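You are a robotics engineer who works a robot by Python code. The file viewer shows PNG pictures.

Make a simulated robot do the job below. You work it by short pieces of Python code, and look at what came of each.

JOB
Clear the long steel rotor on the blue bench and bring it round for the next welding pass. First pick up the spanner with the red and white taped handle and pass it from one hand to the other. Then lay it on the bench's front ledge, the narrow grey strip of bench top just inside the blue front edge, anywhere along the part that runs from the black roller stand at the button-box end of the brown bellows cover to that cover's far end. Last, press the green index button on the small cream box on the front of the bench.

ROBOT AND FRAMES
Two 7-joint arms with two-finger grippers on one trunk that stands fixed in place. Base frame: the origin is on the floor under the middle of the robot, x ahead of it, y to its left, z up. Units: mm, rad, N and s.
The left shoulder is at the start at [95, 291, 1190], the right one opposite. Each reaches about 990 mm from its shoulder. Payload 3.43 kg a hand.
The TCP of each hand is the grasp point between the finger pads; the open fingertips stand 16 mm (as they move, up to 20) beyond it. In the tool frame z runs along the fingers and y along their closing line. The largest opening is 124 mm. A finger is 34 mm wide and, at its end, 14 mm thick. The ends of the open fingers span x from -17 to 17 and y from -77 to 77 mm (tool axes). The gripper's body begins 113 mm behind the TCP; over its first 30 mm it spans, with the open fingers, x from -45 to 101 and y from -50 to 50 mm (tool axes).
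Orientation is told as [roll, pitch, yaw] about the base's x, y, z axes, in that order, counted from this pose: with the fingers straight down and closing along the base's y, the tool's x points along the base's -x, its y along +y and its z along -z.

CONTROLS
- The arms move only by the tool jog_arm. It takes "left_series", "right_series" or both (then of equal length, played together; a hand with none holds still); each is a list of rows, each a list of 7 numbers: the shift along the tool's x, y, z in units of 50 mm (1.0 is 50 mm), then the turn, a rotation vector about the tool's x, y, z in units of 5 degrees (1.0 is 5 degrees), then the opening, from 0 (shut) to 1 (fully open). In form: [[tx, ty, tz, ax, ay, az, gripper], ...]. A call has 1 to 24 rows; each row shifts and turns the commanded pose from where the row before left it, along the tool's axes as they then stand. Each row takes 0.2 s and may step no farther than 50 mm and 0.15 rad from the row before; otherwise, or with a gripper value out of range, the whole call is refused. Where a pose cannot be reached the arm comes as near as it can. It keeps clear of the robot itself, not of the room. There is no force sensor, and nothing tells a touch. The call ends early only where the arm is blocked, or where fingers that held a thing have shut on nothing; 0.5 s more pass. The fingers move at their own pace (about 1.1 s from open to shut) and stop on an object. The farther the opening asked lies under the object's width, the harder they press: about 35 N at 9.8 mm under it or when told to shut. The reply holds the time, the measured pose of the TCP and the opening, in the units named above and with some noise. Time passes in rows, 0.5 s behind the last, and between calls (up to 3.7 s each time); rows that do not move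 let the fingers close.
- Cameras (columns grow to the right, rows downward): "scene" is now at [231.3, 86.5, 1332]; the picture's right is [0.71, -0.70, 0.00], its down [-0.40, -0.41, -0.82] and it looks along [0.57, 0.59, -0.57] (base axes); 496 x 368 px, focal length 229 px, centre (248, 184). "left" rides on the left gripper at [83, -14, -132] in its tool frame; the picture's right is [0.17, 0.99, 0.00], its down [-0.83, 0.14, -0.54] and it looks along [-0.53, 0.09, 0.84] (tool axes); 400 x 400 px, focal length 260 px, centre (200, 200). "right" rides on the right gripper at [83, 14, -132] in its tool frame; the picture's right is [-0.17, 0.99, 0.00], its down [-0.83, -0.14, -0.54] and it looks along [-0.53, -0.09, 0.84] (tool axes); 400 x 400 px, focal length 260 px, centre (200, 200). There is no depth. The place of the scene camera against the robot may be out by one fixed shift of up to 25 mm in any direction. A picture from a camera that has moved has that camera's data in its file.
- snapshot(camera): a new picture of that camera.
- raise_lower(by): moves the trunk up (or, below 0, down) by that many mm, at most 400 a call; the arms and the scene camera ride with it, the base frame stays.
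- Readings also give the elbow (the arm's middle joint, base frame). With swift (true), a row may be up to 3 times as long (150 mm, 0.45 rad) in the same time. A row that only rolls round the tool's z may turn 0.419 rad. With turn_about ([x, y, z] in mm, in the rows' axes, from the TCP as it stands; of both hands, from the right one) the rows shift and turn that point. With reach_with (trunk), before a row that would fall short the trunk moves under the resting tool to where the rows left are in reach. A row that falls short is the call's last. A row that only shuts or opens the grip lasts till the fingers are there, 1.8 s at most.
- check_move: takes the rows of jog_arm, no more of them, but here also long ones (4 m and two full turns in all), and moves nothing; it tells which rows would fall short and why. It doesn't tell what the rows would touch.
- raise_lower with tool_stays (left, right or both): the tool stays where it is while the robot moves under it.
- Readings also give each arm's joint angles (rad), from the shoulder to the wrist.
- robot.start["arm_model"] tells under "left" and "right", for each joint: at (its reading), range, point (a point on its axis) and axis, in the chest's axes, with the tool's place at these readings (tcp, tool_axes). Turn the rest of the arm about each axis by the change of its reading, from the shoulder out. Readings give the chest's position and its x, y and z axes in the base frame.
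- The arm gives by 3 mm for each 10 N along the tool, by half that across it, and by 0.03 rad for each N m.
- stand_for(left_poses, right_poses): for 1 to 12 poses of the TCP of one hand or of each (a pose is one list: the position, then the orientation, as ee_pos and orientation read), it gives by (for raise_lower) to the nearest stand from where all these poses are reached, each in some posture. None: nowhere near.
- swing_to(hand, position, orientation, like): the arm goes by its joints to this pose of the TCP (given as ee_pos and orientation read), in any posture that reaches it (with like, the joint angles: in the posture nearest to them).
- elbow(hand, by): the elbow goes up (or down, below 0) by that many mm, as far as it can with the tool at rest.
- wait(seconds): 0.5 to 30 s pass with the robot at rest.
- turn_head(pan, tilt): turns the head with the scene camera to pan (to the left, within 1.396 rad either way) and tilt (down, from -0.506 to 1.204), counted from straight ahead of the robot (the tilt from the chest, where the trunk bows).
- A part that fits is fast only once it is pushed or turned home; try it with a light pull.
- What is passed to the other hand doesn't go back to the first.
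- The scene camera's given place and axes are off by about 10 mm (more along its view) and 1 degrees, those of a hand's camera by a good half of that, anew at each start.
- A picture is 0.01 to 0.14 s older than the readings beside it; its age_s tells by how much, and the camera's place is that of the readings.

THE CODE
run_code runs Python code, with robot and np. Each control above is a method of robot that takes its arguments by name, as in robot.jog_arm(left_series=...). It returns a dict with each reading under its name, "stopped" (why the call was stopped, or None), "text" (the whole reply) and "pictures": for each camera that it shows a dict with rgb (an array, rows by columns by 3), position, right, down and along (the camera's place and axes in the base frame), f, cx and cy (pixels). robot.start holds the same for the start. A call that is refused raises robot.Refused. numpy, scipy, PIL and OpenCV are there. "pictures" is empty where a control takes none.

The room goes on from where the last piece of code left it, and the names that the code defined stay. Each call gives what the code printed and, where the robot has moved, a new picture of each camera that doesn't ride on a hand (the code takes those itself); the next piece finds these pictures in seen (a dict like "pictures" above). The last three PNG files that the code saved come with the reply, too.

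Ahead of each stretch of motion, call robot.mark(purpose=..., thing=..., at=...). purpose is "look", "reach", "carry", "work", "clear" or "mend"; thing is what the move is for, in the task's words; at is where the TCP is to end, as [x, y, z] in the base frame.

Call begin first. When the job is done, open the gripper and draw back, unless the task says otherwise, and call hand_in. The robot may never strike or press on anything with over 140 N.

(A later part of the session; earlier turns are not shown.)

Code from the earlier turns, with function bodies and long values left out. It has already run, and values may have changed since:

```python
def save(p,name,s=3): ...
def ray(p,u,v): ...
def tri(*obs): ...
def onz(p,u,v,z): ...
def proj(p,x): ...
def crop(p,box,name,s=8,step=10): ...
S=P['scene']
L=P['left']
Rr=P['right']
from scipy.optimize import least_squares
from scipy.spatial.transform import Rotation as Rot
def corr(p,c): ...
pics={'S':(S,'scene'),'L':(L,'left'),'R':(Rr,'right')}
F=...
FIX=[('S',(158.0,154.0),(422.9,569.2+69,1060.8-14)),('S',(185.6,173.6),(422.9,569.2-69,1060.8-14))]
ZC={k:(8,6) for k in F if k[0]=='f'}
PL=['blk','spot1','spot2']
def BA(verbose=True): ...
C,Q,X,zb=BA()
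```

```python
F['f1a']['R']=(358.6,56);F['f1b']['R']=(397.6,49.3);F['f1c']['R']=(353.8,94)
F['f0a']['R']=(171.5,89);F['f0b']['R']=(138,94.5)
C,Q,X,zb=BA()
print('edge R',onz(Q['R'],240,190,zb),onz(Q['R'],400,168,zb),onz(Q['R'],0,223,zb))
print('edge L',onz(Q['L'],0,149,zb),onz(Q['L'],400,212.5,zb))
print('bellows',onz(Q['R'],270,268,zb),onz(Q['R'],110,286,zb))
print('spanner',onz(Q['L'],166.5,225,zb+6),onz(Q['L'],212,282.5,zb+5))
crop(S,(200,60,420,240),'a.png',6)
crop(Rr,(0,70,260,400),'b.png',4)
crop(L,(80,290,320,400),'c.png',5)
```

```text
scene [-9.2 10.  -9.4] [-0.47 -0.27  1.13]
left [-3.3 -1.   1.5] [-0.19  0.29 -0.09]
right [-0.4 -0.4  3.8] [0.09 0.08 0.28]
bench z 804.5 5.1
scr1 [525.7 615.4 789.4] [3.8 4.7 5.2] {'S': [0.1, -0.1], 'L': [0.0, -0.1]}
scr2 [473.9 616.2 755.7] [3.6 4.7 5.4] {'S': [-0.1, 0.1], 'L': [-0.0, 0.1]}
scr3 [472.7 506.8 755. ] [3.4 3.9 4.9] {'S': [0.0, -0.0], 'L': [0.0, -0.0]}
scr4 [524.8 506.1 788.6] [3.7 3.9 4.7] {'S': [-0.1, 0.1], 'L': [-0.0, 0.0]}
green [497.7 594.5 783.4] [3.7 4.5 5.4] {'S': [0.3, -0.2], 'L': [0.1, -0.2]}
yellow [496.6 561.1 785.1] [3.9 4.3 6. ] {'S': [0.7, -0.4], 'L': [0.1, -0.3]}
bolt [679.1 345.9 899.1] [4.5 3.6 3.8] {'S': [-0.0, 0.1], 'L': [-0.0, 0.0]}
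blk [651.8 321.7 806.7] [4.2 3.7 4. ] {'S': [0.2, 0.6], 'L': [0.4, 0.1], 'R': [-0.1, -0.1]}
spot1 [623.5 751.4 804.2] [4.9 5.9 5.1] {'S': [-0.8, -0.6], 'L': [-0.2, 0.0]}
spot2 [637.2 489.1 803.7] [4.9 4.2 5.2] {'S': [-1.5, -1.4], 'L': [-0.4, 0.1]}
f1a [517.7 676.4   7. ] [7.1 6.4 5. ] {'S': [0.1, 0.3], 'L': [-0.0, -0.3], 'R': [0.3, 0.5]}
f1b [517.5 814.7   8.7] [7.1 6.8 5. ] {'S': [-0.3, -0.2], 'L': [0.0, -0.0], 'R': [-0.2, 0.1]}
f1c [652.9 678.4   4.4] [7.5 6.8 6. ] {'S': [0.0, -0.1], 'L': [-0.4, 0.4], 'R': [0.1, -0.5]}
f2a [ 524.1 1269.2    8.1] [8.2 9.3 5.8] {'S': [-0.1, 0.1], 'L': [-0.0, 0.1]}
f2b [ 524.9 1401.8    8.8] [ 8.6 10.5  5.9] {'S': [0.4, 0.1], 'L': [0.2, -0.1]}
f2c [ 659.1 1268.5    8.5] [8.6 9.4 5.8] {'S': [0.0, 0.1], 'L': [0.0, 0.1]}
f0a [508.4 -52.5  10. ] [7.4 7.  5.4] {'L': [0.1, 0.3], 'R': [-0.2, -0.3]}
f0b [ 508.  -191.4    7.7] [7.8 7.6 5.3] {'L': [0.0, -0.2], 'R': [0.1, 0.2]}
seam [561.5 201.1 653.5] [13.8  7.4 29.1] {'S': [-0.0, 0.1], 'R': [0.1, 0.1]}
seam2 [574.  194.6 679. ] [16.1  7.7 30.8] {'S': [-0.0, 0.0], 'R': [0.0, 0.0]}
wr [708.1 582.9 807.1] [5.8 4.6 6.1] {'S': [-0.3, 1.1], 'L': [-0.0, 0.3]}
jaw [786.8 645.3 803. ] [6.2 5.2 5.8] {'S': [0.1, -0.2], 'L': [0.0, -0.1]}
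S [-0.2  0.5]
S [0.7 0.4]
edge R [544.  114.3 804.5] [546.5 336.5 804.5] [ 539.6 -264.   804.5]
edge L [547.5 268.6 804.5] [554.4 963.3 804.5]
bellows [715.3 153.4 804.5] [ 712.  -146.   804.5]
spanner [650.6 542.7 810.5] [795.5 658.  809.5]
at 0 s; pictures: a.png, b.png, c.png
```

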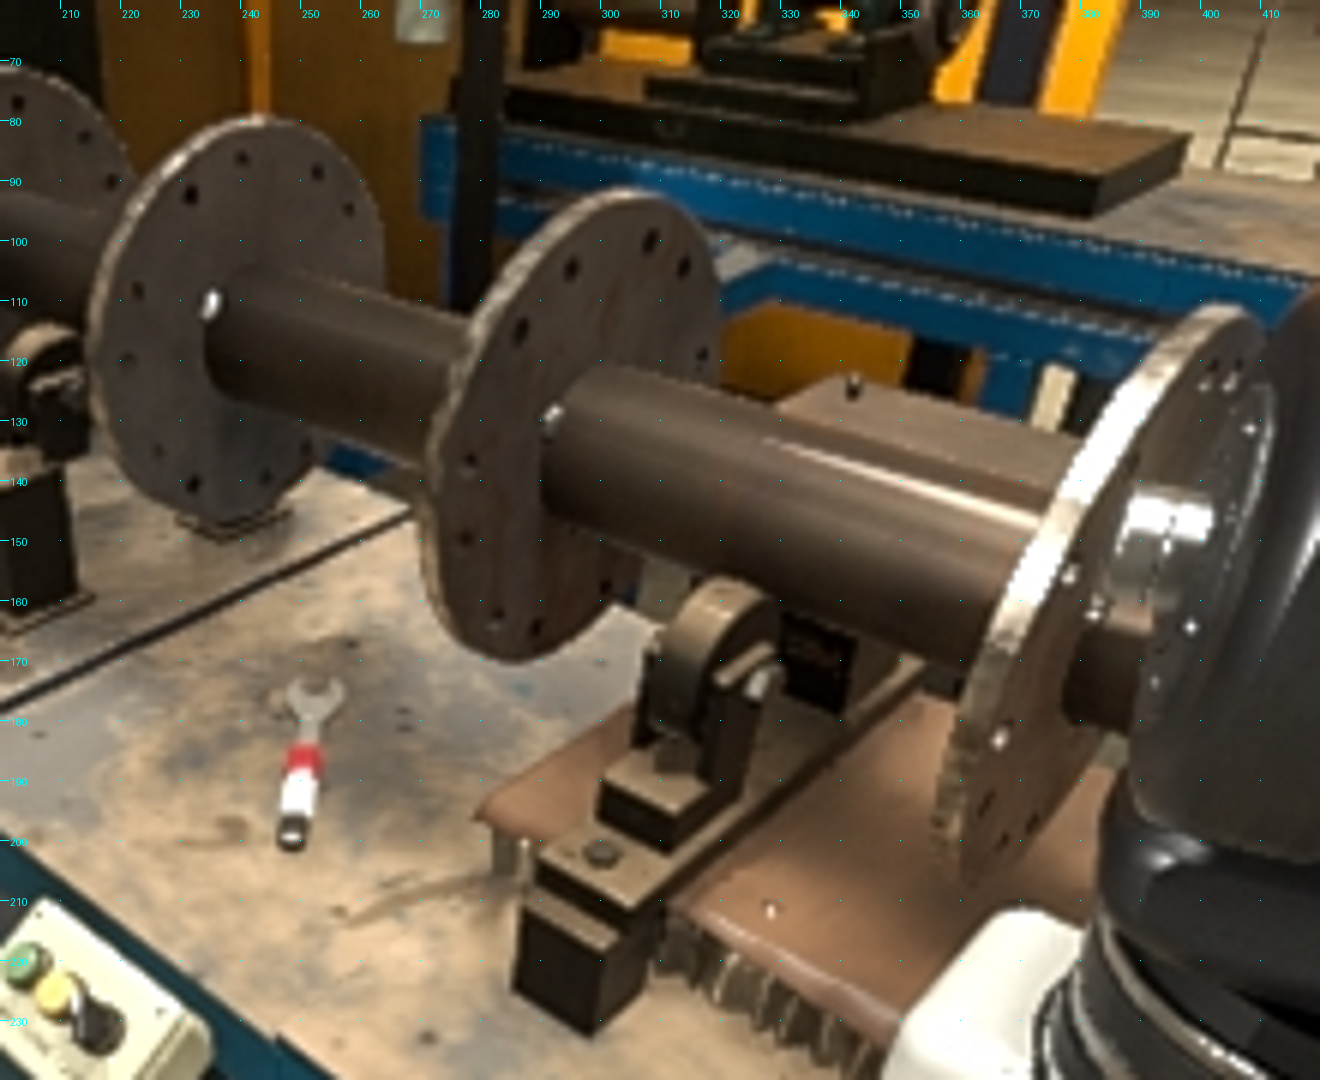

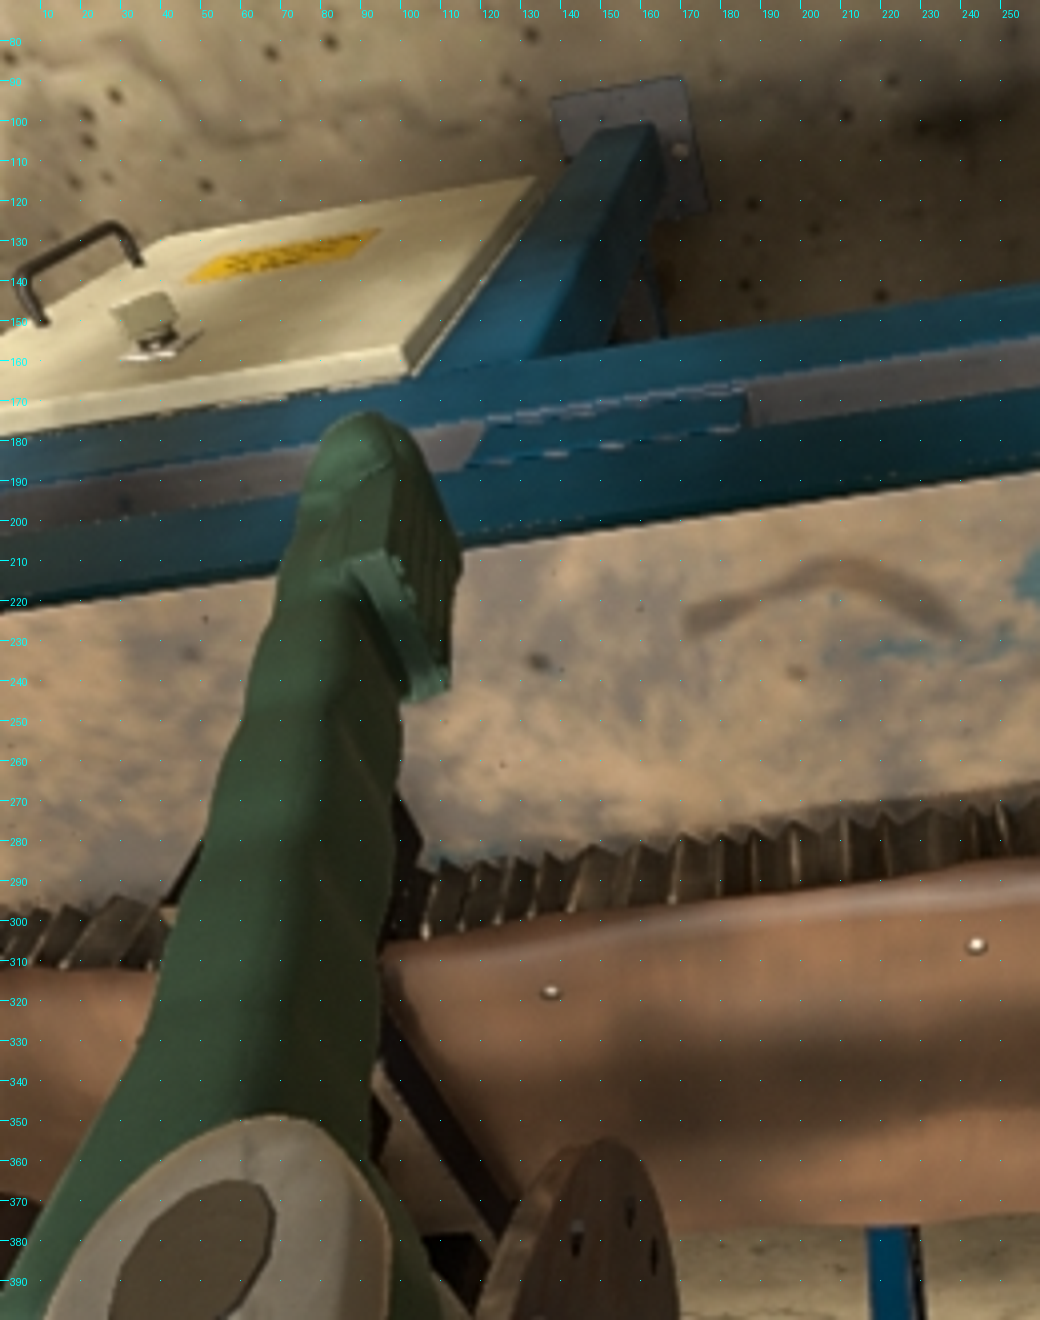

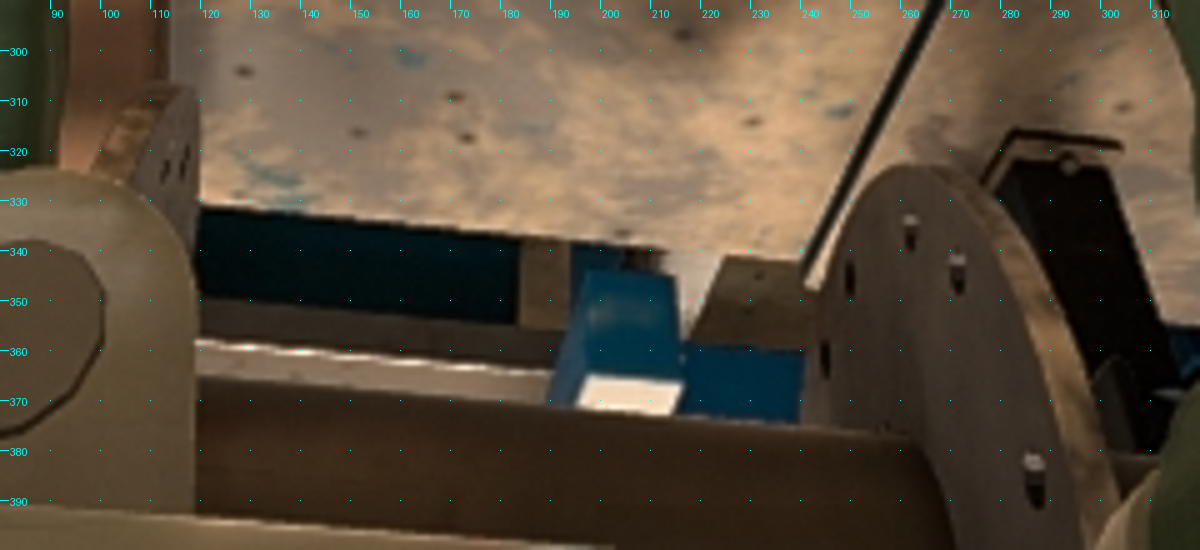

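```python
def ony(p,u,v,y):
    o,d=ray(p,u,v);return (o+d*(y-o[1])/d[1])
obs=[(0,'S',243,80),(0,'S',216.5,115),(0,'S',237,146.5),(0,'S',264,105),(0,'S',224,93),(0,'L',262,323.5),(0,'L',240.5,360),(0,'L',294,390),
(1,'S',305,92.5),(1,'S',272.5,142),(1,'S',285,170),(1,'S',320,112),(2,'S',406,112.5),(2,'S',360,195),(2,'S',362,206),(2,'S',377,150)]
def rs(x):
    r=[]
    for i,k,u,v in obs:
        t=np.linspace(0,2*np.pi,2000)
        pts=np.stack([x[0]+x[2]*np.cos(t),0*t+x[3+i],x[1]+x[2]*np.sin(t)],1)
        uv=proj(Q[k],pts).T
        r.append(np.min(np.linalg.norm(uv-[u,v],axis=1)))
    return r
s=least_squares(rs,[850,1050,140,780,460,150],diff_step=1e-3);print(s.x.round(),np.round(s.fun,1))
AM=robot.start['arm_model']
R0=np.diag([-1.,1,-1])
def ori2R(o):return Rot.from_euler('xyz',o).as_matrix()@R0
def R2ori(R):return Rot.from_matrix(R@R0.T).as_euler('xyz')
def fk(h,q,st,allp=False):
    m=AM[h];T=np.eye(4);pts=[]
    for i in range(7):
        a=np.array(m['axis'][i]);a/=np.linalg.norm(a);p=np.array(m['point'][i])
        pts.append(T[:3,:3]@p+T[:3,3])
        R=Rot.from_rotvec(a*(q[i]-m['at'][i])).as_matrix();Ti=np.eye(4);Ti[:3,:3]=R;Ti[:3,3]=p-R@p;T=T@Ti
    Cx=np.array(st['chest axes']).T;c=np.array(st['chest position'])
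    pos=Cx@(T[:3,:3]@np.array(m['tcp'])+T[:3,3])+c;R=Cx@T[:3,:3]@np.array(m['tool_axes']).T
    if allp:return pos,R,np.array(pts)@Cx.T+c
    return pos,R
st=robot.start
for h in['left','right']:
    a=fk(h,st[h+'_joint angles'],st,True);print(a[0].round(1),a[1].round(3),a[2].round())
print(onz(Q['L'],170.5,237.5,811),onz(Q['L'],178.5,235,811),onz(Q['L'],192.5,258.5,811),onz(Q['L'],197,275,809),onz(Q['L'],217,277,809))
```

```text
[ 817. 1031.  125.  731.  468.  204.] [0.5 0.1 0.  0.7 0.3 0.6 0.7 0.7 0.  0.5 0.1 0.5 1.1 0.1 0.  0.3]
[ 423.7  569.3 1061.2] [[-1.  0.  0.]
 [ 0.  1. -0.]
 [-0. -0. -1.]] [[  95.  216. 1190.]
 [  95.  291. 1190.]
 [  98.  378. 1265.]
 [ 137.  582. 1440.]
 [ 400.  529. 1372.]
 [ 424.  569. 1306.]
 [ 424.  569. 1251.]]
[ 427.    74.7 1001.9] [[-1.    -0.     0.   ]
 [-0.     1.    -0.001]
 [-0.    -0.001 -1.   ]] [[  95. -216. 1190.]
 [  95. -291. 1190.]
 [ 199. -276. 1237.]
 [ 439. -207. 1344.]
 [ 397.   65. 1321.]
 [ 427.   75. 1247.]
 [ 427.   75. 1192.]]
[679.4 553.4 811. ] [670.6 567.8 811. ] [728.1 603.9 811. ] [777.7 621.4 809. ] [776.7 665.4 809. ]
at 0 s; pictures: none, as the robot has not moved
```

```python
from scipy.spatial.transform import Slerp
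def state(n=6):
    rs=[robot.snapshot(camera='left') for _ in range(n)]
    return rs
r=robot.snapshot(camera='left');print([k for k in r]);print(r['text'])
CMD={h:[np.array(st[h+'_ee_pos'],float),ori2R(st[h+'_orientation']),1.0] for h in['left','right']}
def ease(n,a=0.25):
    t=(np.arange(n)+0.5)/n;v=np.minimum(1,np.minimum(t,1-t)/a);s=np.cumsum(v);return s/s[-1]
def bez(ps,s):
    ps=[np.array(p,float) for p in ps]
    while len(ps)>1:ps=[a*(1-s)+b*s for a,b in zip(ps,ps[1:])]
    return ps[0]
def path(c,p1,R1,g1,n,via=(),rot=(0,1),gr=(0,1),a=0.25):
    p0,Ra,g0=c;rv=Rot.from_matrix(Ra.T@R1).as_rotvec();out=[]
    ts=np.linspace(0,1,200);B=np.array([bez([p0,*via,p1],t) for t in ts]);al=np.r_[0,np.cumsum(np.linalg.norm(np.diff(B,axis=0),axis=1))]+ts*1e-6
    for s in ease(n,a):
        t=np.interp(s*al[-1],al,ts)
        f=np.clip((s-rot[0])/(rot[1]-rot[0]),0,1);fg=np.clip((s-gr[0])/(gr[1]-gr[0]),0,1)
        out.append([bez([p0,*via,p1],t),Ra@Rot.from_rotvec(rv*f).as_matrix(),g0+(g1-g0)*fg])
    return out
def rows(c,tr):
    o=[];p,R,_=c
    for p1,R1,g in tr:
        o.append([*map(float,R.T@(p1-p)/50),*map(float,np.degrees(Rot.from_matrix(R.T@R1).as_rotvec())/5),float(np.clip(g,0,1))]);p,R=p1,R1
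    return o
def lim(rw):
    a=np.array(rw);return (np.linalg.norm(a[:,:3],axis=1).max()*50).round(1),np.radians(np.linalg.norm(a[:,3:6],axis=1).max()*5).round(3)
def axes(z,x):
    z=np.array(z,float);z/=np.linalg.norm(z);x=np.array(x,float);x=x-z*(x@z);x/=np.linalg.norm(x);return np.array([x,np.cross(z,x),z]).T
Rg=ori2R([0,0,np.radians(38.5)]);pg=np.array([683,568,824.])
for name,RL,RRt in [('vert',axes([0,-1,0],[0,0,1]),axes([0,1,0],[0,0,1])),('alongx',axes([0,-1,0],[-1,0,0]),axes([0,1,0],[-1,0,0]))]:
    trL=[[pg+[-15,0,70],Rg,.45],[pg,Rg,.45],[pg+[-15,0,70],Rg,0],[np.array([480,200,1050.]),RL,0]]
    trR=[[np.array([480,120,1005.]),RRt,.5],[np.array([480,172,1005.]),RRt,.5],[np.array([480,100,1005.]),RRt,.5],[np.array([600,80,825.]),ori2R([0,0,-np.pi/2]),0]]
    print(name)
    print(robot.check_move(left_series=rows(CMD['left'],trL))['text'])
    print(robot.check_move(right_series=rows(CMD['right'],trR)))
```

```text
['stopped', 'text', 'taken', 'pictures']
taken
vert
left hand would fall short: row 4 (row 4: joint 5, 7 at its end (1 is at the shoulder); short by 198.0 mm and 0.785 rad; another posture of the arm reaches the last pose; with reach_with the robot looks for a place from which the rows are in reach)
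{'stopped': None, 'text': "right hand would fall short: row 4 (row 4: the arm would meet the robot's body; short by 20.0 mm and 0.14 rad; no clear posture reaches the last pose from here; it does with the tool turned by [0.262, 0.0, 0.0] rad about the base axes; with reach_with the robot looks for a place from which the rows are in reach)", 'right hand would fall short': "row 4 (row 4: the arm would meet the robot's body; short by 20.0 mm and 0.14 rad; no clear posture reaches the last pose from here; it does with the tool turned by [0.262, 0.0, 0.0] rad about the base axes; with reach_with the robot looks for a place from which the rows are in reach)", 'pictures': {}}
alongx
every row is in reach
{'stopped': None, 'text': 'right hand would fall short: row 1, 2, 3, 4 (row 1: joint 3, 7 at its end (1 is at the shoulder); short by 17.0 mm and 0.401 rad; no clear posture reaches the last pose from here; it does with the tool turned by [0.262, 0.0, 0.0] rad about the base axes; with reach_with the robot looks for a place from which the rows are in reach)', 'right hand would fall short': 'row 1, 2, 3, 4 (row 1: joint 3, 7 at its end (1 is at the shoulder); short by 17.0 mm and 0.401 rad; no clear posture reaches the last pose from here; it does with the tool turned by [0.262, 0.0, 0.0] rad about the base axes; with reach_with the robot looks for a place from which the rows are in reach)', 'pictures': {}}
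at 0 s; pictures: scene
```

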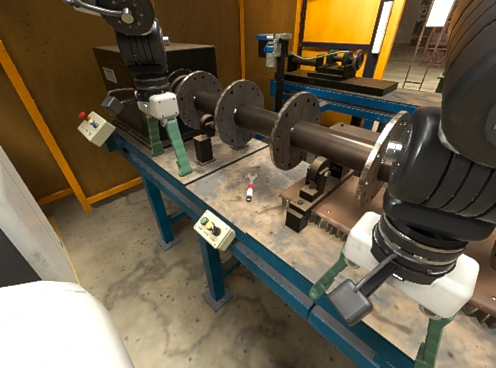

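```python
import time,itertools
def HO(phi,psi,el):
    phi,psi,el=np.radians([phi,psi,el])
    M=Rot.from_euler('z',psi).as_matrix()@Rot.from_euler('x',el).as_matrix()
    a=M@np.array([0,1,0]);hd=M@np.array([np.cos(phi),0,-np.sin(phi)])
    return axes(-a,-hd),axes(a,-hd),a,hd
def chk(h,tr,c=None):
    t=robot.check_move(**{h+'_series':rows(c or CMD[h],tr)})['text'];return 'ok' if t.startswith('every') else t[t.find(':')+1:][:110]
t0=time.time()
for H in [(480,200,1030),(480,80,1030)]:
  for phi in [20,40,60]:
    for psi in [0,-20]:
        RL,RRt,a,hd=HO(phi,psi,0);H=np.array(H,float)
        trL=[[pg+[-15,0,70],Rg,.45],[pg,Rg,.45],[pg+[-15,0,70],Rg,0],[H,RL,0]]
        G=H+45*hd
        trR=[[G-90*a,RRt,.5],[G-26*a,RRt,.5]]
        print(H,phi,psi,'L',chk('left',trL),'R',chk('right',trR))
print(time.time()-t0)
for y in [120,60,0,-60]:
    for yaw in[-90,-70]:
        print(y,yaw,chk('right',[[np.array([600,y,900.]),ori2R([0,0,np.radians(yaw)]),0],[np.array([600,y,825.]),ori2R([0,0,np.radians(yaw)]),0]]))
```

```text
[ 480.  200. 1030.] 20 0 L  row 4 (row 4: joint 1, 7 at its end (1 is at the shoulder); short by 68.0 mm and 0.244 rad; another posture o R ok
[ 480.  200. 1030.] 20 -20 L ok R  row 1, 2 (row 1: joint 3, 7 at its end (1 is at the shoulder); short by 7.0 mm and 0.175 rad; another posture
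[ 480.  200. 1030.] 40 0 L  row 4 (row 4: joint 1, 7 at its end (1 is at the shoulder); short by 135.0 mm and 0.489 rad; another posture  R ok
[ 480.  200. 1030.] 40 -20 L  row 4 (row 4: joint 1, 7 at its end (1 is at the shoulder); short by 48.0 mm and 0.175 rad; another posture o R ok
[ 480.  200. 1030.] 60 0 L  row 4 (row 4: joint 1, 7 at its end (1 is at the shoulder); short by 159.0 mm and 0.576 rad; another posture  R ok
[ 480.  200. 1030.] 60 -20 L  row 4 (row 4: joint 1, 7 at its end (1 is at the shoulder); short by 71.0 mm and 0.244 rad; another posture o R ok
[ 480.   80. 1030.] 20 0 L  row 4 (row 4: joint 1, 7 at its end (1 is at the shoulder); short by 171.0 mm and 0.506 rad; another posture  R ok
[ 480.   80. 1030.] 20 -20 L  row 4 (row 4: joint 1, 7 at its end (1 is at the shoulder); short by 57.0 mm and 0.175 rad; another posture o R  row 1, 2 (row 1: joint 3, 7 at its end (1 is at the shoulder); short by 24.0 mm and 0.349 rad; another postur
[ 480.   80. 1030.] 40 0 L  row 4 (row 4: joint 1, 7 at its end (1 is at the shoulder); short by 233.0 mm and 0.681 rad; another posture  R ok
[ 480.   80. 1030.] 40 -20 L  row 4 (row 4: joint 1, 7 at its end (1 is at the shoulder); short by 132.0 mm and 0.401 rad; another posture  R ok
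[ 480.   80. 1030.] 60 0 L  row 4 (row 4: joint 1, 7 at its end (1 is at the shoulder); short by 257.0 mm and 0.768 rad; another posture  R ok
[ 480.   80. 1030.] 60 -20 L  row 4 (row 4: joint 1, 7 at its end (1 is at the shoulder); short by 165.0 mm and 0.489 rad; another posture  R ok
8.018929481506348
120 -90  row 1, 2 (row 1: the arm would meet the robot's body; short by 142.0 mm and 1.082 rad; no clear posture reach
120 -70  row 1, 2 (row 1: the arm would meet the robot's body; short by 137.0 mm and 0.82 rad; no clear posture reache
60 -90  row 1, 2 (row 1: the arm would meet the robot's body; short by 40.0 mm and 0.297 rad; the last pose is in rea
60 -70  row 1, 2 (row 1: the arm would meet the robot's body; short by 44.0 mm and 0.279 rad; the last pose is in rea
0 -90 ok
0 -70 ok
-60 -90 ok
-60 -70 ok
at 0 s; pictures: scene
```

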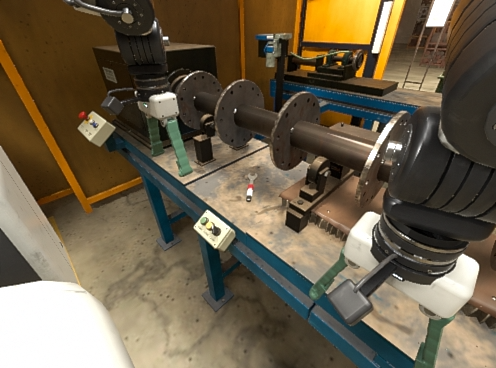

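```python
for H in [(450,270,1030),(450,330,1030),(500,270,1100),(430,270,1130)]:
  for phi,psi,el in [(10,0,0),(20,0,0),(30,0,0),(30,-10,0),(40,-15,0),(20,0,15),(20,0,-15)]:
        RL,RRt,a,hd=HO(phi,psi,el);H=np.array(H,float)
        trL=[[pg+[-15,0,70],Rg,.45],[pg,Rg,.45],[pg+[-15,0,70],Rg,0],[H,RL,0]]
        G=H+45*hd
        trR=[[G-90*a,RRt,.5],[G-26*a,RRt,.5],[G-90*a,RRt,.5],[np.array([590,0,900.]),ori2R([0,0,-np.pi/2]),0],[np.array([600,0,825.]),ori2R([0,0,-np.pi/2]),0]]
        print(H,phi,psi,el,'L',chk('left',trL)[:90],'R',chk('right',trR)[:90])
```

```text
[ 450.  270. 1030.] 10 0 0 L ok R  row 4 (row 4: the arm would meet the robot's body; short by 9.0 mm and 0.07 rad; another 
[ 450.  270. 1030.] 20 0 0 L  row 4 (row 4: joint 1, 7 at its end (1 is at the shoulder); short by 25.0 mm and 0.105 ra R  row 4 (row 4: the arm would meet the robot's body; short by 12.0 mm and 0.105 rad; anothe
[ 450.  270. 1030.] 30 0 0 L  row 4 (row 4: joint 1, 7 at its end (1 is at the shoulder); short by 70.0 mm and 0.279 ra R ok
[ 450.  270. 1030.] 30 -10 0 L  row 4 (row 4: joint 1, 7 at its end (1 is at the shoulder); short by 34.0 mm and 0.14 rad R  row 4 (row 4: the arm would meet the robot's body; short by 6.0 mm and 0.035 rad; another
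[ 450.  270. 1030.] 40 -15 0 L  row 4 (row 4: joint 1, 7 at its end (1 is at the shoulder); short by 35.0 mm and 0.14 rad R ok
[ 450.  270. 1030.] 20 0 15 L ok R  row 4 (row 4: the arm would meet the robot's body; short by 10.0 mm and 0.087 rad; anothe
[ 450.  270. 1030.] 20 0 -15 L  row 4 (row 4: joint 1, 7 at its end (1 is at the shoulder); short by 81.0 mm and 0.384 ra R ok
[ 450.  330. 1030.] 10 0 0 L ok R  row 4 (row 4: the arm would meet the robot's body; short by 12.0 mm and 0.087 rad; anothe
[ 450.  330. 1030.] 20 0 0 L  row 4 (row 4: joint 1, 7 at its end (1 is at the shoulder); short by 11.0 mm and 0.052 ra R  row 4 (row 4: the arm would meet the robot's body; short by 11.0 mm and 0.07 rad; another
[ 450.  330. 1030.] 30 0 0 L  row 4 (row 4: joint 1, 7 at its end (1 is at the shoulder); short by 38.0 mm and 0.175 ra R ok
[ 450.  330. 1030.] 30 -10 0 L  row 4 (row 4: joint 1, 7 at its end (1 is at the shoulder); short by 8.0 mm and 0.035 rad R ok
[ 450.  330. 1030.] 40 -15 0 L ok R ok
[ 450.  330. 1030.] 20 0 15 L ok R  row 4 (row 4: the arm would meet the robot's body; short by 14.0 mm and 0.105 rad; anothe
[ 450.  330. 1030.] 20 0 -15 L  row 4 (row 4: joint 1, 7 at its end (1 is at the shoulder); short by 63.0 mm and 0.349 ra R ok
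[ 500.  270. 1100.] 10 0 0 L  row 4 (row 4: joint 1, 7 at its end (1 is at the shoulder); short by 24.0 mm and 0.105 ra R  row 4 (row 4: the arm would meet the robot's body; short by 6.0 mm and 0.035 rad; another
[ 500.  270. 1100.] 20 0 0 L  row 4 (row 4: joint 1, 7 at its end (1 is at the shoulder); short by 58.0 mm and 0.227 ra R ok
[ 500.  270. 1100.] 30 0 0 L  row 4 (row 4: joint 1, 7 at its end (1 is at the shoulder); short by 78.0 mm and 0.297 ra R ok
[ 500.  270. 1100.] 30 -10 0 L  row 4 (row 4: joint 1, 7 at its end (1 is at the shoulder); short by 42.0 mm and 0.157 ra R ok
[ 500.  270. 1100.] 40 -15 0 L  row 4 (row 4: joint 1, 7 at its end (1 is at the shoulder); short by 33.0 mm and 0.122 ra R ok
[ 500.  270. 1100.] 20 0 15 L  row 4 (row 4: joint 1, 7 at its end (1 is at the shoulder); short by 20.0 mm and 0.07 rad R ok
[ 500.  270. 1100.] 20 0 -15 L  row 4 (row 4: joint 1, 7 at its end (1 is at the shoulder); short by 94.0 mm and 0.436 ra R ok
[ 430.  270. 1130.] 10 0 0 L ok R  row 4 (row 4: the arm would meet the robot's body; short by 13.0 mm and 0.087 rad; anothe
[ 430.  270. 1130.] 20 0 0 L  row 4 (row 4: joint 7 at its end (1 is at the shoulder); short by 90.0 mm and 0.332 rad;  R ok
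[ 430.  270. 1130.] 30 0 0 L  row 4 (row 4: joint 1, 7 at its end (1 is at the shoulder); short by 110.0 mm and 0.384 r R ok
[ 430.  270. 1130.] 30 -10 0 L  row 4 (row 4: joint 1, 7 at its end (1 is at the shoulder); short by 72.0 mm and 0.244 ra R ok
[ 430.  270. 1130.] 40 -15 0 L  row 4 (row 4: joint 1, 7 at its end (1 is at the shoulder); short by 64.0 mm and 0.209 ra R ok
[ 430.  270. 1130.] 20 0 15 L  row 4 (row 4: joint 7 at its end (1 is at the shoulder); short by 72.0 mm and 0.227 rad;  R  row 4 (row 4: the arm would meet the robot's body; short by 10.0 mm and 0.07 rad; another
[ 430.  270. 1130.] 20 0 -15 L  row 4 (row 4: joint 1, 7 at its end (1 is at the shoulder); short by 117.0 mm and 0.471 r R ok
at 0 s; pictures: scene
```

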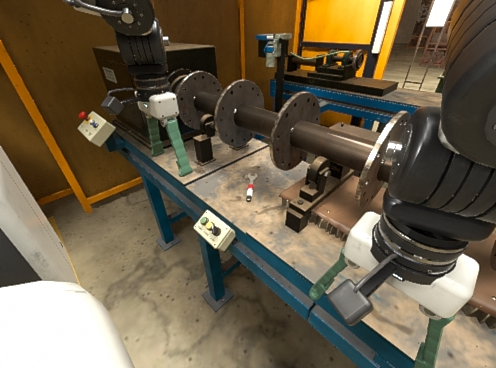

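```python
for uv,z in [((344,250),1115),((448,318),1115),((366,212),1150),((478,265),1150),((466,293),1150),((351,230),1150)]:
    print(onz(Q['S'],*uv,z)-[426.4,76,1002])
print('panel foot',onz(Q['S'],78,283,0),onz(Q['S'],50,220,0))
print('wrist', ony(Q['S'],167,50,569),ony(Q['S'],122,50,569), ony(Q['S'],169,40,569))
```

```text
[-17.   53.4 113. ]
[-22.9 -44.9 113. ]
[ 18.5  53.  148. ]
[ 17.7 -45.5 148. ]
[-21.3 -42.4 148. ]
[-19.6  52.7 148. ]
panel foot [  14.1 1441.8    0. ] [   2.7 2264.5    0. ]
wrist [ 470.49389714  569.         1285.96945731] [ 385.27323907  569.         1292.39818751] [ 478.8179648   569.         1302.33960768]
at 0 s; pictures: none, as the robot has not moved
```

```python
LAST=dict(st)
def go(left=None,right=None,check=True,**kw):
    global LAST
    trs={h:t for h,t in(('left',left),('right',right)) if t}
    n=max(len(t) for t in trs.values())
    a={}
    for h in trs:
        trs[h]=trs[h]+[trs[h][-1]]*(n-len(trs[h]));a[h+'_series']=rows(CMD[h],trs[h]);print(h,n,lim(a[h+'_series']))
    if check:
        t=robot.check_move(**a)['text']
        if not t.startswith('every'):print('NOT MOVED',t);return None
    r=robot.jog_arm(**a,**kw);LAST=r
    for h in trs:
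        CMD[h]=list(trs[h][-1])
        print(h,'err',(np.array(r[h+'_ee_pos'])-CMD[h][0]).round(1),np.degrees(Rot.from_matrix(ori2R(r[h+'_orientation'])@CMD[h][1].T).as_rotvec()).round(1))
    print('stopped:',r['stopped']);print(r['text']);return r
def snap(c,key=None):
    p=robot.snapshot(camera=c)['pictures'][c]
    if key:pics[key]=(p,c)
    return p
def snapn(c,key=None,n=6):
    ps=[snap(c) for _ in range(n)];p=dict(ps[-1])
    for k in['position','right','down','along']:p[k]=np.mean([q[k] for q in ps],0)
    p['rgb']=np.mean([q['rgb'] for q in ps],0).round().astype(np.uint8)
    if key:pics[key]=(p,c)
    return p
robot.mark(purpose='reach',thing='spanner with the red and white taped handle',at=[683,568,824])
r=go(left=path(CMD['left'],np.array([678,567,885.]),Rg,0.42,13,via=[[640,567,1010]],rot=(0,0.85),gr=(0,0.8)))
if r:
    p=snapn('left','L1');save(p,'left.png',3)
    p=snapn('scene','S1');crop(p,(180,60,330,260),'a.png',5)
```

```text
left 13 (np.float64(33.2), np.float64(0.081))
left err [ 0.1 -0.7  1.3] [ 0.2 -0.1 -0.1]
stopped: None
t: 3.1
left_ee_pos: [678.1, 566.3, 886.3]
left_orientation: [0.002, -0.003, 0.671]
left_width: 52.1
left_joint angles: [-0.609, 2.484, 0.607, 1.004, -1.082, 0.621, 2.601]
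left_elbow: [397.7, 513.7, 1281.9]
right_ee_pos: [426.5, 76.4, 1002.1]
right_orientation: [0.0, 0.0, -0.001]
right_width: 124.1
right_joint angles: [2.583, -0.136, -1.587, 1.724, -1.428, 0.403, -2.827]
right_elbow: [435.7, -206.6, 1346.9]
left joints allow a turn about the tool's z of: [5.76, -0.698]
trunk travel left (down, up): [-343.0, 248.0]
chest position: [78.2, -0.4, 1201.0]
chest axes: [[0.8319, 0.0, -0.5549], [0.0001, 1.0, 0.0], [0.5549, 0.0, 0.8319]]
head pan, tilt: [0.796, 0.607]
at 3 s; pictures: scene, left.png, a.png
```

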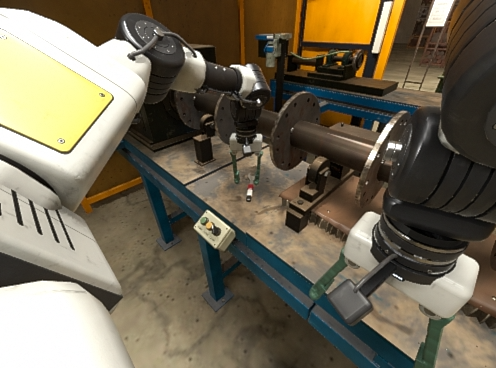

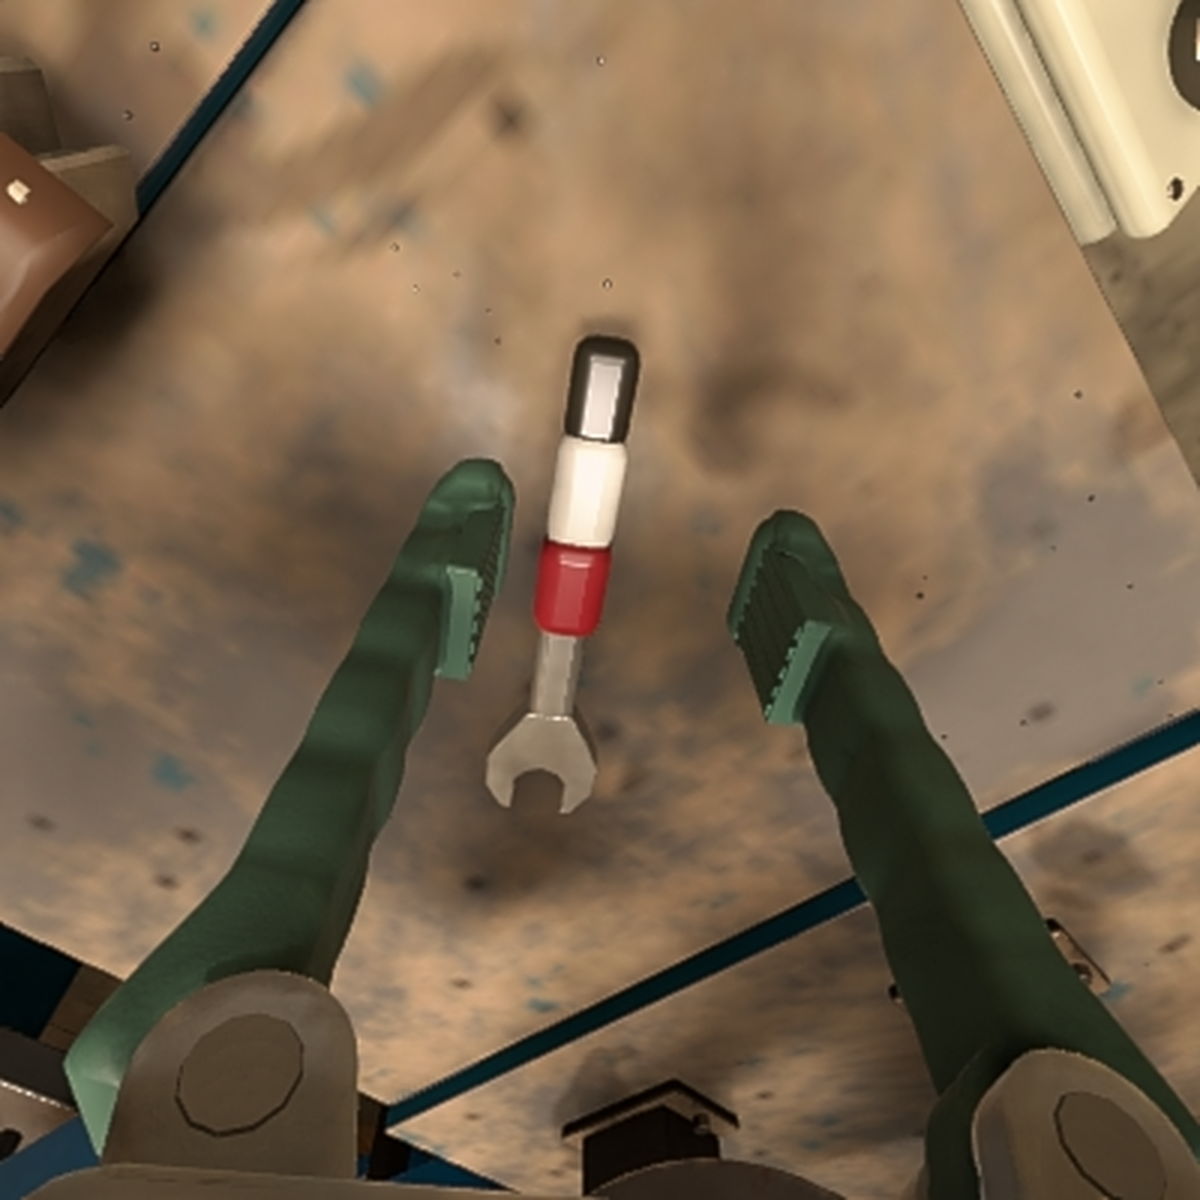

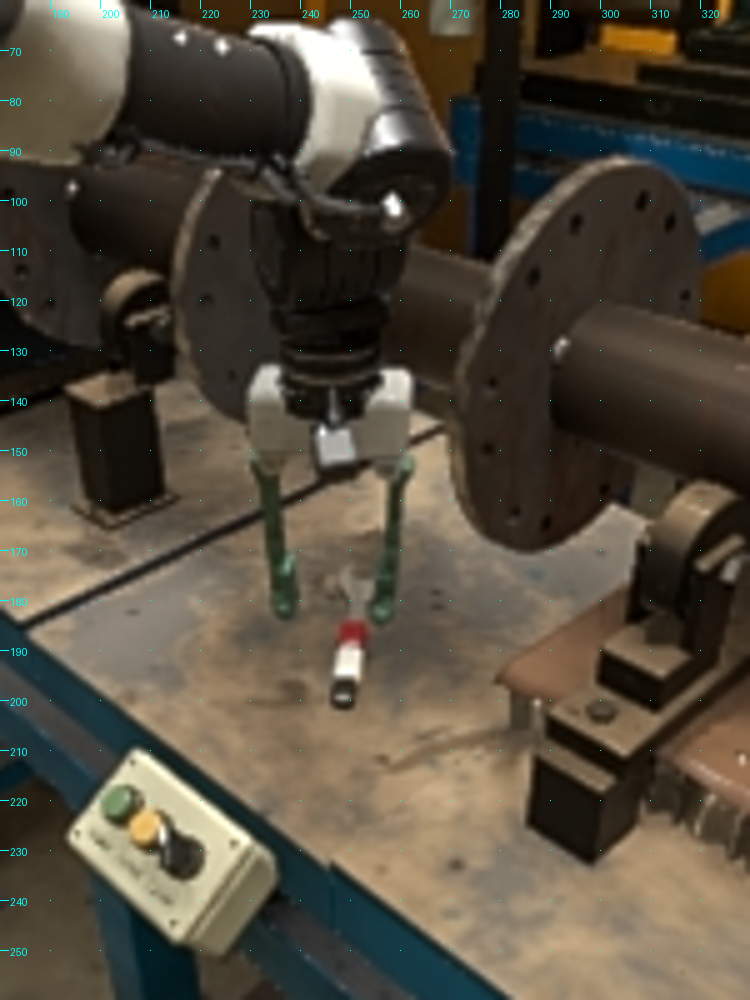

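```python
def d3(u,v):return(u/3,v/3)
F.update({'b1':{'L':(162.3,219.5),'L1':d3(607,284.5)},'b2':{'L':(237.9,224.3),'L1':d3(920,595.5)},'b3':{'L':(247.4,199.4),'L1':d3(1091,498)},
'b4':{'L':(230.4,191.7),'L1':d3(1078,394.5)},'b5':{'L':(268.7,204.3),'L1':d3(1130,586.5)},'b6':{'L':(265.6,238.3),'L1':d3(944.5,736.5)},
'p3':{'L':(171,309.2),'L1':d3(187,835)},'p4':{'L':(173.4,317.4),'L1':d3(166,881)},'p5':{'L':(216.6,296.8),'L1':d3(476,883)},
'riv':{'L':(103.4,258.8),'L1':d3(18,190)},'stc':{'L':(282.8,315.8),'L1':d3(676,1079)},
'neck':{'L':(201.3,268.3),'L1':d3(550,715)},'rn':{'L':(192.6,258.6),'L1':d3(564,634)},'bw':{'L':(174.6,236.3),'L1':d3(594,439)},
'j1':{'L':(206.6,284),'L1':d3(510,806)},'j2':{'L':(215,280.6),'L1':d3(560,812)}})
F['spot1']={'L':(277.6,226.3),'L1':d3(1041,712)};F['spot2']={'L':(139,213.2),'L1':d3(509,117)}
F['scr1']['L1']=d3(1175,189);F['wr']={'L':(183.8,248.5),'L1':d3(579,545)};F['jaw']['L1']=d3(540,769)
F.pop('seam');F.pop('seam2')
PL=['blk','spot1','spot2','b1','b2','b3','b4','b5','b6','p3','p4','p5']
pl=np.array(LAST['left_ee_pos'])
FIX+= [('S',(236.6,182),pl+Rg@[12,33,15]),('S',(256.2,183),pl+Rg@[12,-33,15])]
C,Q,X,zb=BA()
crop(pics['L1'][0],(130,100,290,280),'a.png',6)
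crop(L,(70,135,340,260),'b.png',5)
```

```text
scene [ -3.7   9.1 -13.4] [-0.65 -0.69  1.25]
left [-3.7  0.1 -1.9] [ 0.21  0.44 -0.19]
right [-5.4  0.7  2.5] [0.48 0.22 0.23]
bench z 795.5 2.4
scr1 [522.6 615.6 789.9] [1.4 2.  2.4] {'S': [-0.2, -0.3], 'L': [0.0, -0.0], 'L1': [-0.1, -0.1]}
scr2 [471.1 616.6 754.1] [1.9 2.5 4.3] {'S': [-0.2, 0.2], 'L': [-0.0, 0.1]}
scr3 [470.3 506.1 753.5] [1.9 2.3 3.8] {'S': [-0.1, 0.1], 'L': [-0.0, 0.1]}
scr4 [523.1 505.5 786.9] [2.2 2.3 3.7] {'S': [-0.2, 0.1], 'L': [-0.0, 0.1]}
green [495.4 594.8 781.7] [2.  2.3 4.1] {'S': [0.2, -0.2], 'L': [0.0, -0.1]}
yellow [494.3 561.  783.6] [2.4 2.3 4.7] {'S': [0.5, -0.4], 'L': [0.1, -0.3]}
bolt [679.7 344.5 897.6] [3.2 2.8 3.3] {'S': [-0.0, 0.0], 'L': [-0.0, 0.0]}
blk [651.4 320.2 804.3] [3.  2.9 3.8] {'S': [0.1, 0.7], 'L': [0.6, -0.0], 'R': [-0.2, 0.0]}
spot1 [626.5 756.7 795.1] [1.2 1.7 2.5] {'L': [-0.3, -0.1], 'L1': [0.1, 0.2]}
spot2 [640.8 489.1 795.5] [1.8 2.4 2.5] {'L': [0.3, 0.1], 'L1': [-0.1, -0.1]}
f1a [508.9 676.3   6.3] [3.1 4.2 5.1] {'S': [-0.0, 0.3], 'L': [-0.1, -0.2], 'R': [0.3, 0.4]}
f1b [508.3 815.    8.1] [3.  4.5 5. ] {'S': [-0.3, -0.2], 'L': [-0.1, 0.1], 'R': [-0.1, -0.0]}
f1c [644.3 678.4   3.4] [3.9 4.7 6.7] {'S': [0.0, -0.1], 'L': [-0.5, 0.4], 'R': [0.1, -0.6]}
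f2a [ 513.1 1270.4    8.2] [3.6 6.6 5.8] {'S': [-0.1, 0.1], 'L': [-0.0, 0.1]}
f2b [ 513.5 1403.3    8.9] [4.  7.6 5.9] {'S': [0.5, 0.1], 'L': [0.2, -0.1]}
f2c [ 648.  1269.5    8.6] [4.2 6.5 5.8] {'S': [0.0, 0.1], 'L': [0.0, 0.1]}
f0a [501.1 -54.2   9.6] [4.7 5.1 5.3] {'L': [0.1, 0.2], 'R': [-0.2, -0.2]}
f0b [ 501.  -193.1    7.6] [5.1 5.6 5.3] {'L': [0.0, -0.2], 'R': [0.1, 0.3]}
wr [703.1 582.9 808. ] [1.9 2.2 3.3] {'L': [-0.2, -0.2], 'L1': [0.0, 0.1]}
jaw [780.5 645.3 804.4] [2.6 2.4 3.3] {'S': [-0.7, -0.4], 'L': [-0.0, -0.5], 'L1': [-0.2, 0.1]}
b1 [648.3 533.8 795.5] [1.7 2.3 2.5] {'L': [0.2, 0.1], 'L1': [-0.0, -0.1]}
b2 [634.7 679.2 795.5] [1.3 1.8 2.5] {'L': [-0.0, -0.1], 'L1': [0.0, 0.0]}
b3 [576.3 682.5 795.5] [1.2 1.8 2.5] {'L': [0.1, 0.1], 'L1': [-0.0, -0.1]}
b4 [565.6 647.9 795.4] [1.3 1.9 2.5] {'L': [0.1, 0.1], 'L1': [0.0, -0.0]}
b5 [579.8 723.7 795.3] [1.1 1.7 2.5] {'L': [-0.1, -0.1], 'L1': [0.1, 0.1]}
b6 [659.6 743.  795.4] [1.3 1.7 2.5] {'L': [-0.1, -0.2], 'L1': [0.0, 0.1]}
p3 [923.1 580.3 795.4] [3.3 2.4 2.6] {'L': [-0.3, 0.1], 'L1': [0.1, 0.1]}
p4 [955.7 590.7 795.4] [3.6 2.4 2.6] {'L': [-0.1, 0.0], 'L1': [0.1, 0.0]}
p5 [856.3 682.9 795.3] [2.6 2.  2.6] {'L': [-0.2, -0.1], 'L1': [0.1, 0.2]}
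riv [715.6 437.7 848.9] [2.6 2.9 3.6] {'L': [0.3, -0.0], 'L1': [-0.1, -0.0]}
stc [882.9 855.9 807. ] [3.  3.  3.2] {'L': [-0.0, -0.8], 'L1': [-0.1, 0.3]}
neck [759.9 629.4 802.7] [2.4 2.3 3.4] {'L': [0.1, 0.3], 'L1': [0.0, -0.1]}
rn [730.4 605.3 805.7] [2.1 2.2 3.3] {'L': [-0.1, -0.1], 'L1': [0.0, 0.1]}
bw [677.7 561.4 804.9] [1.8 2.2 3.1] {'L': [-0.0, -0.0], 'L1': [0.0, 0.0]}
j1 [797.8 647.7 810.4] [2.8 2.4 3.4] {'L': [0.0, 0.0], 'L1': [0.0, -0.0]}
j2 [788.1 665.  807.3] [2.6 2.4 3.3] {'L': [0.1, 0.3], 'L1': [0.0, -0.1]}
S [0.1 0.6]
S [0.6 0.3]
S [ 0.8 -0.6]
S [-0.2 -0.7]
at 3 s; pictures: a.png, b.png
```

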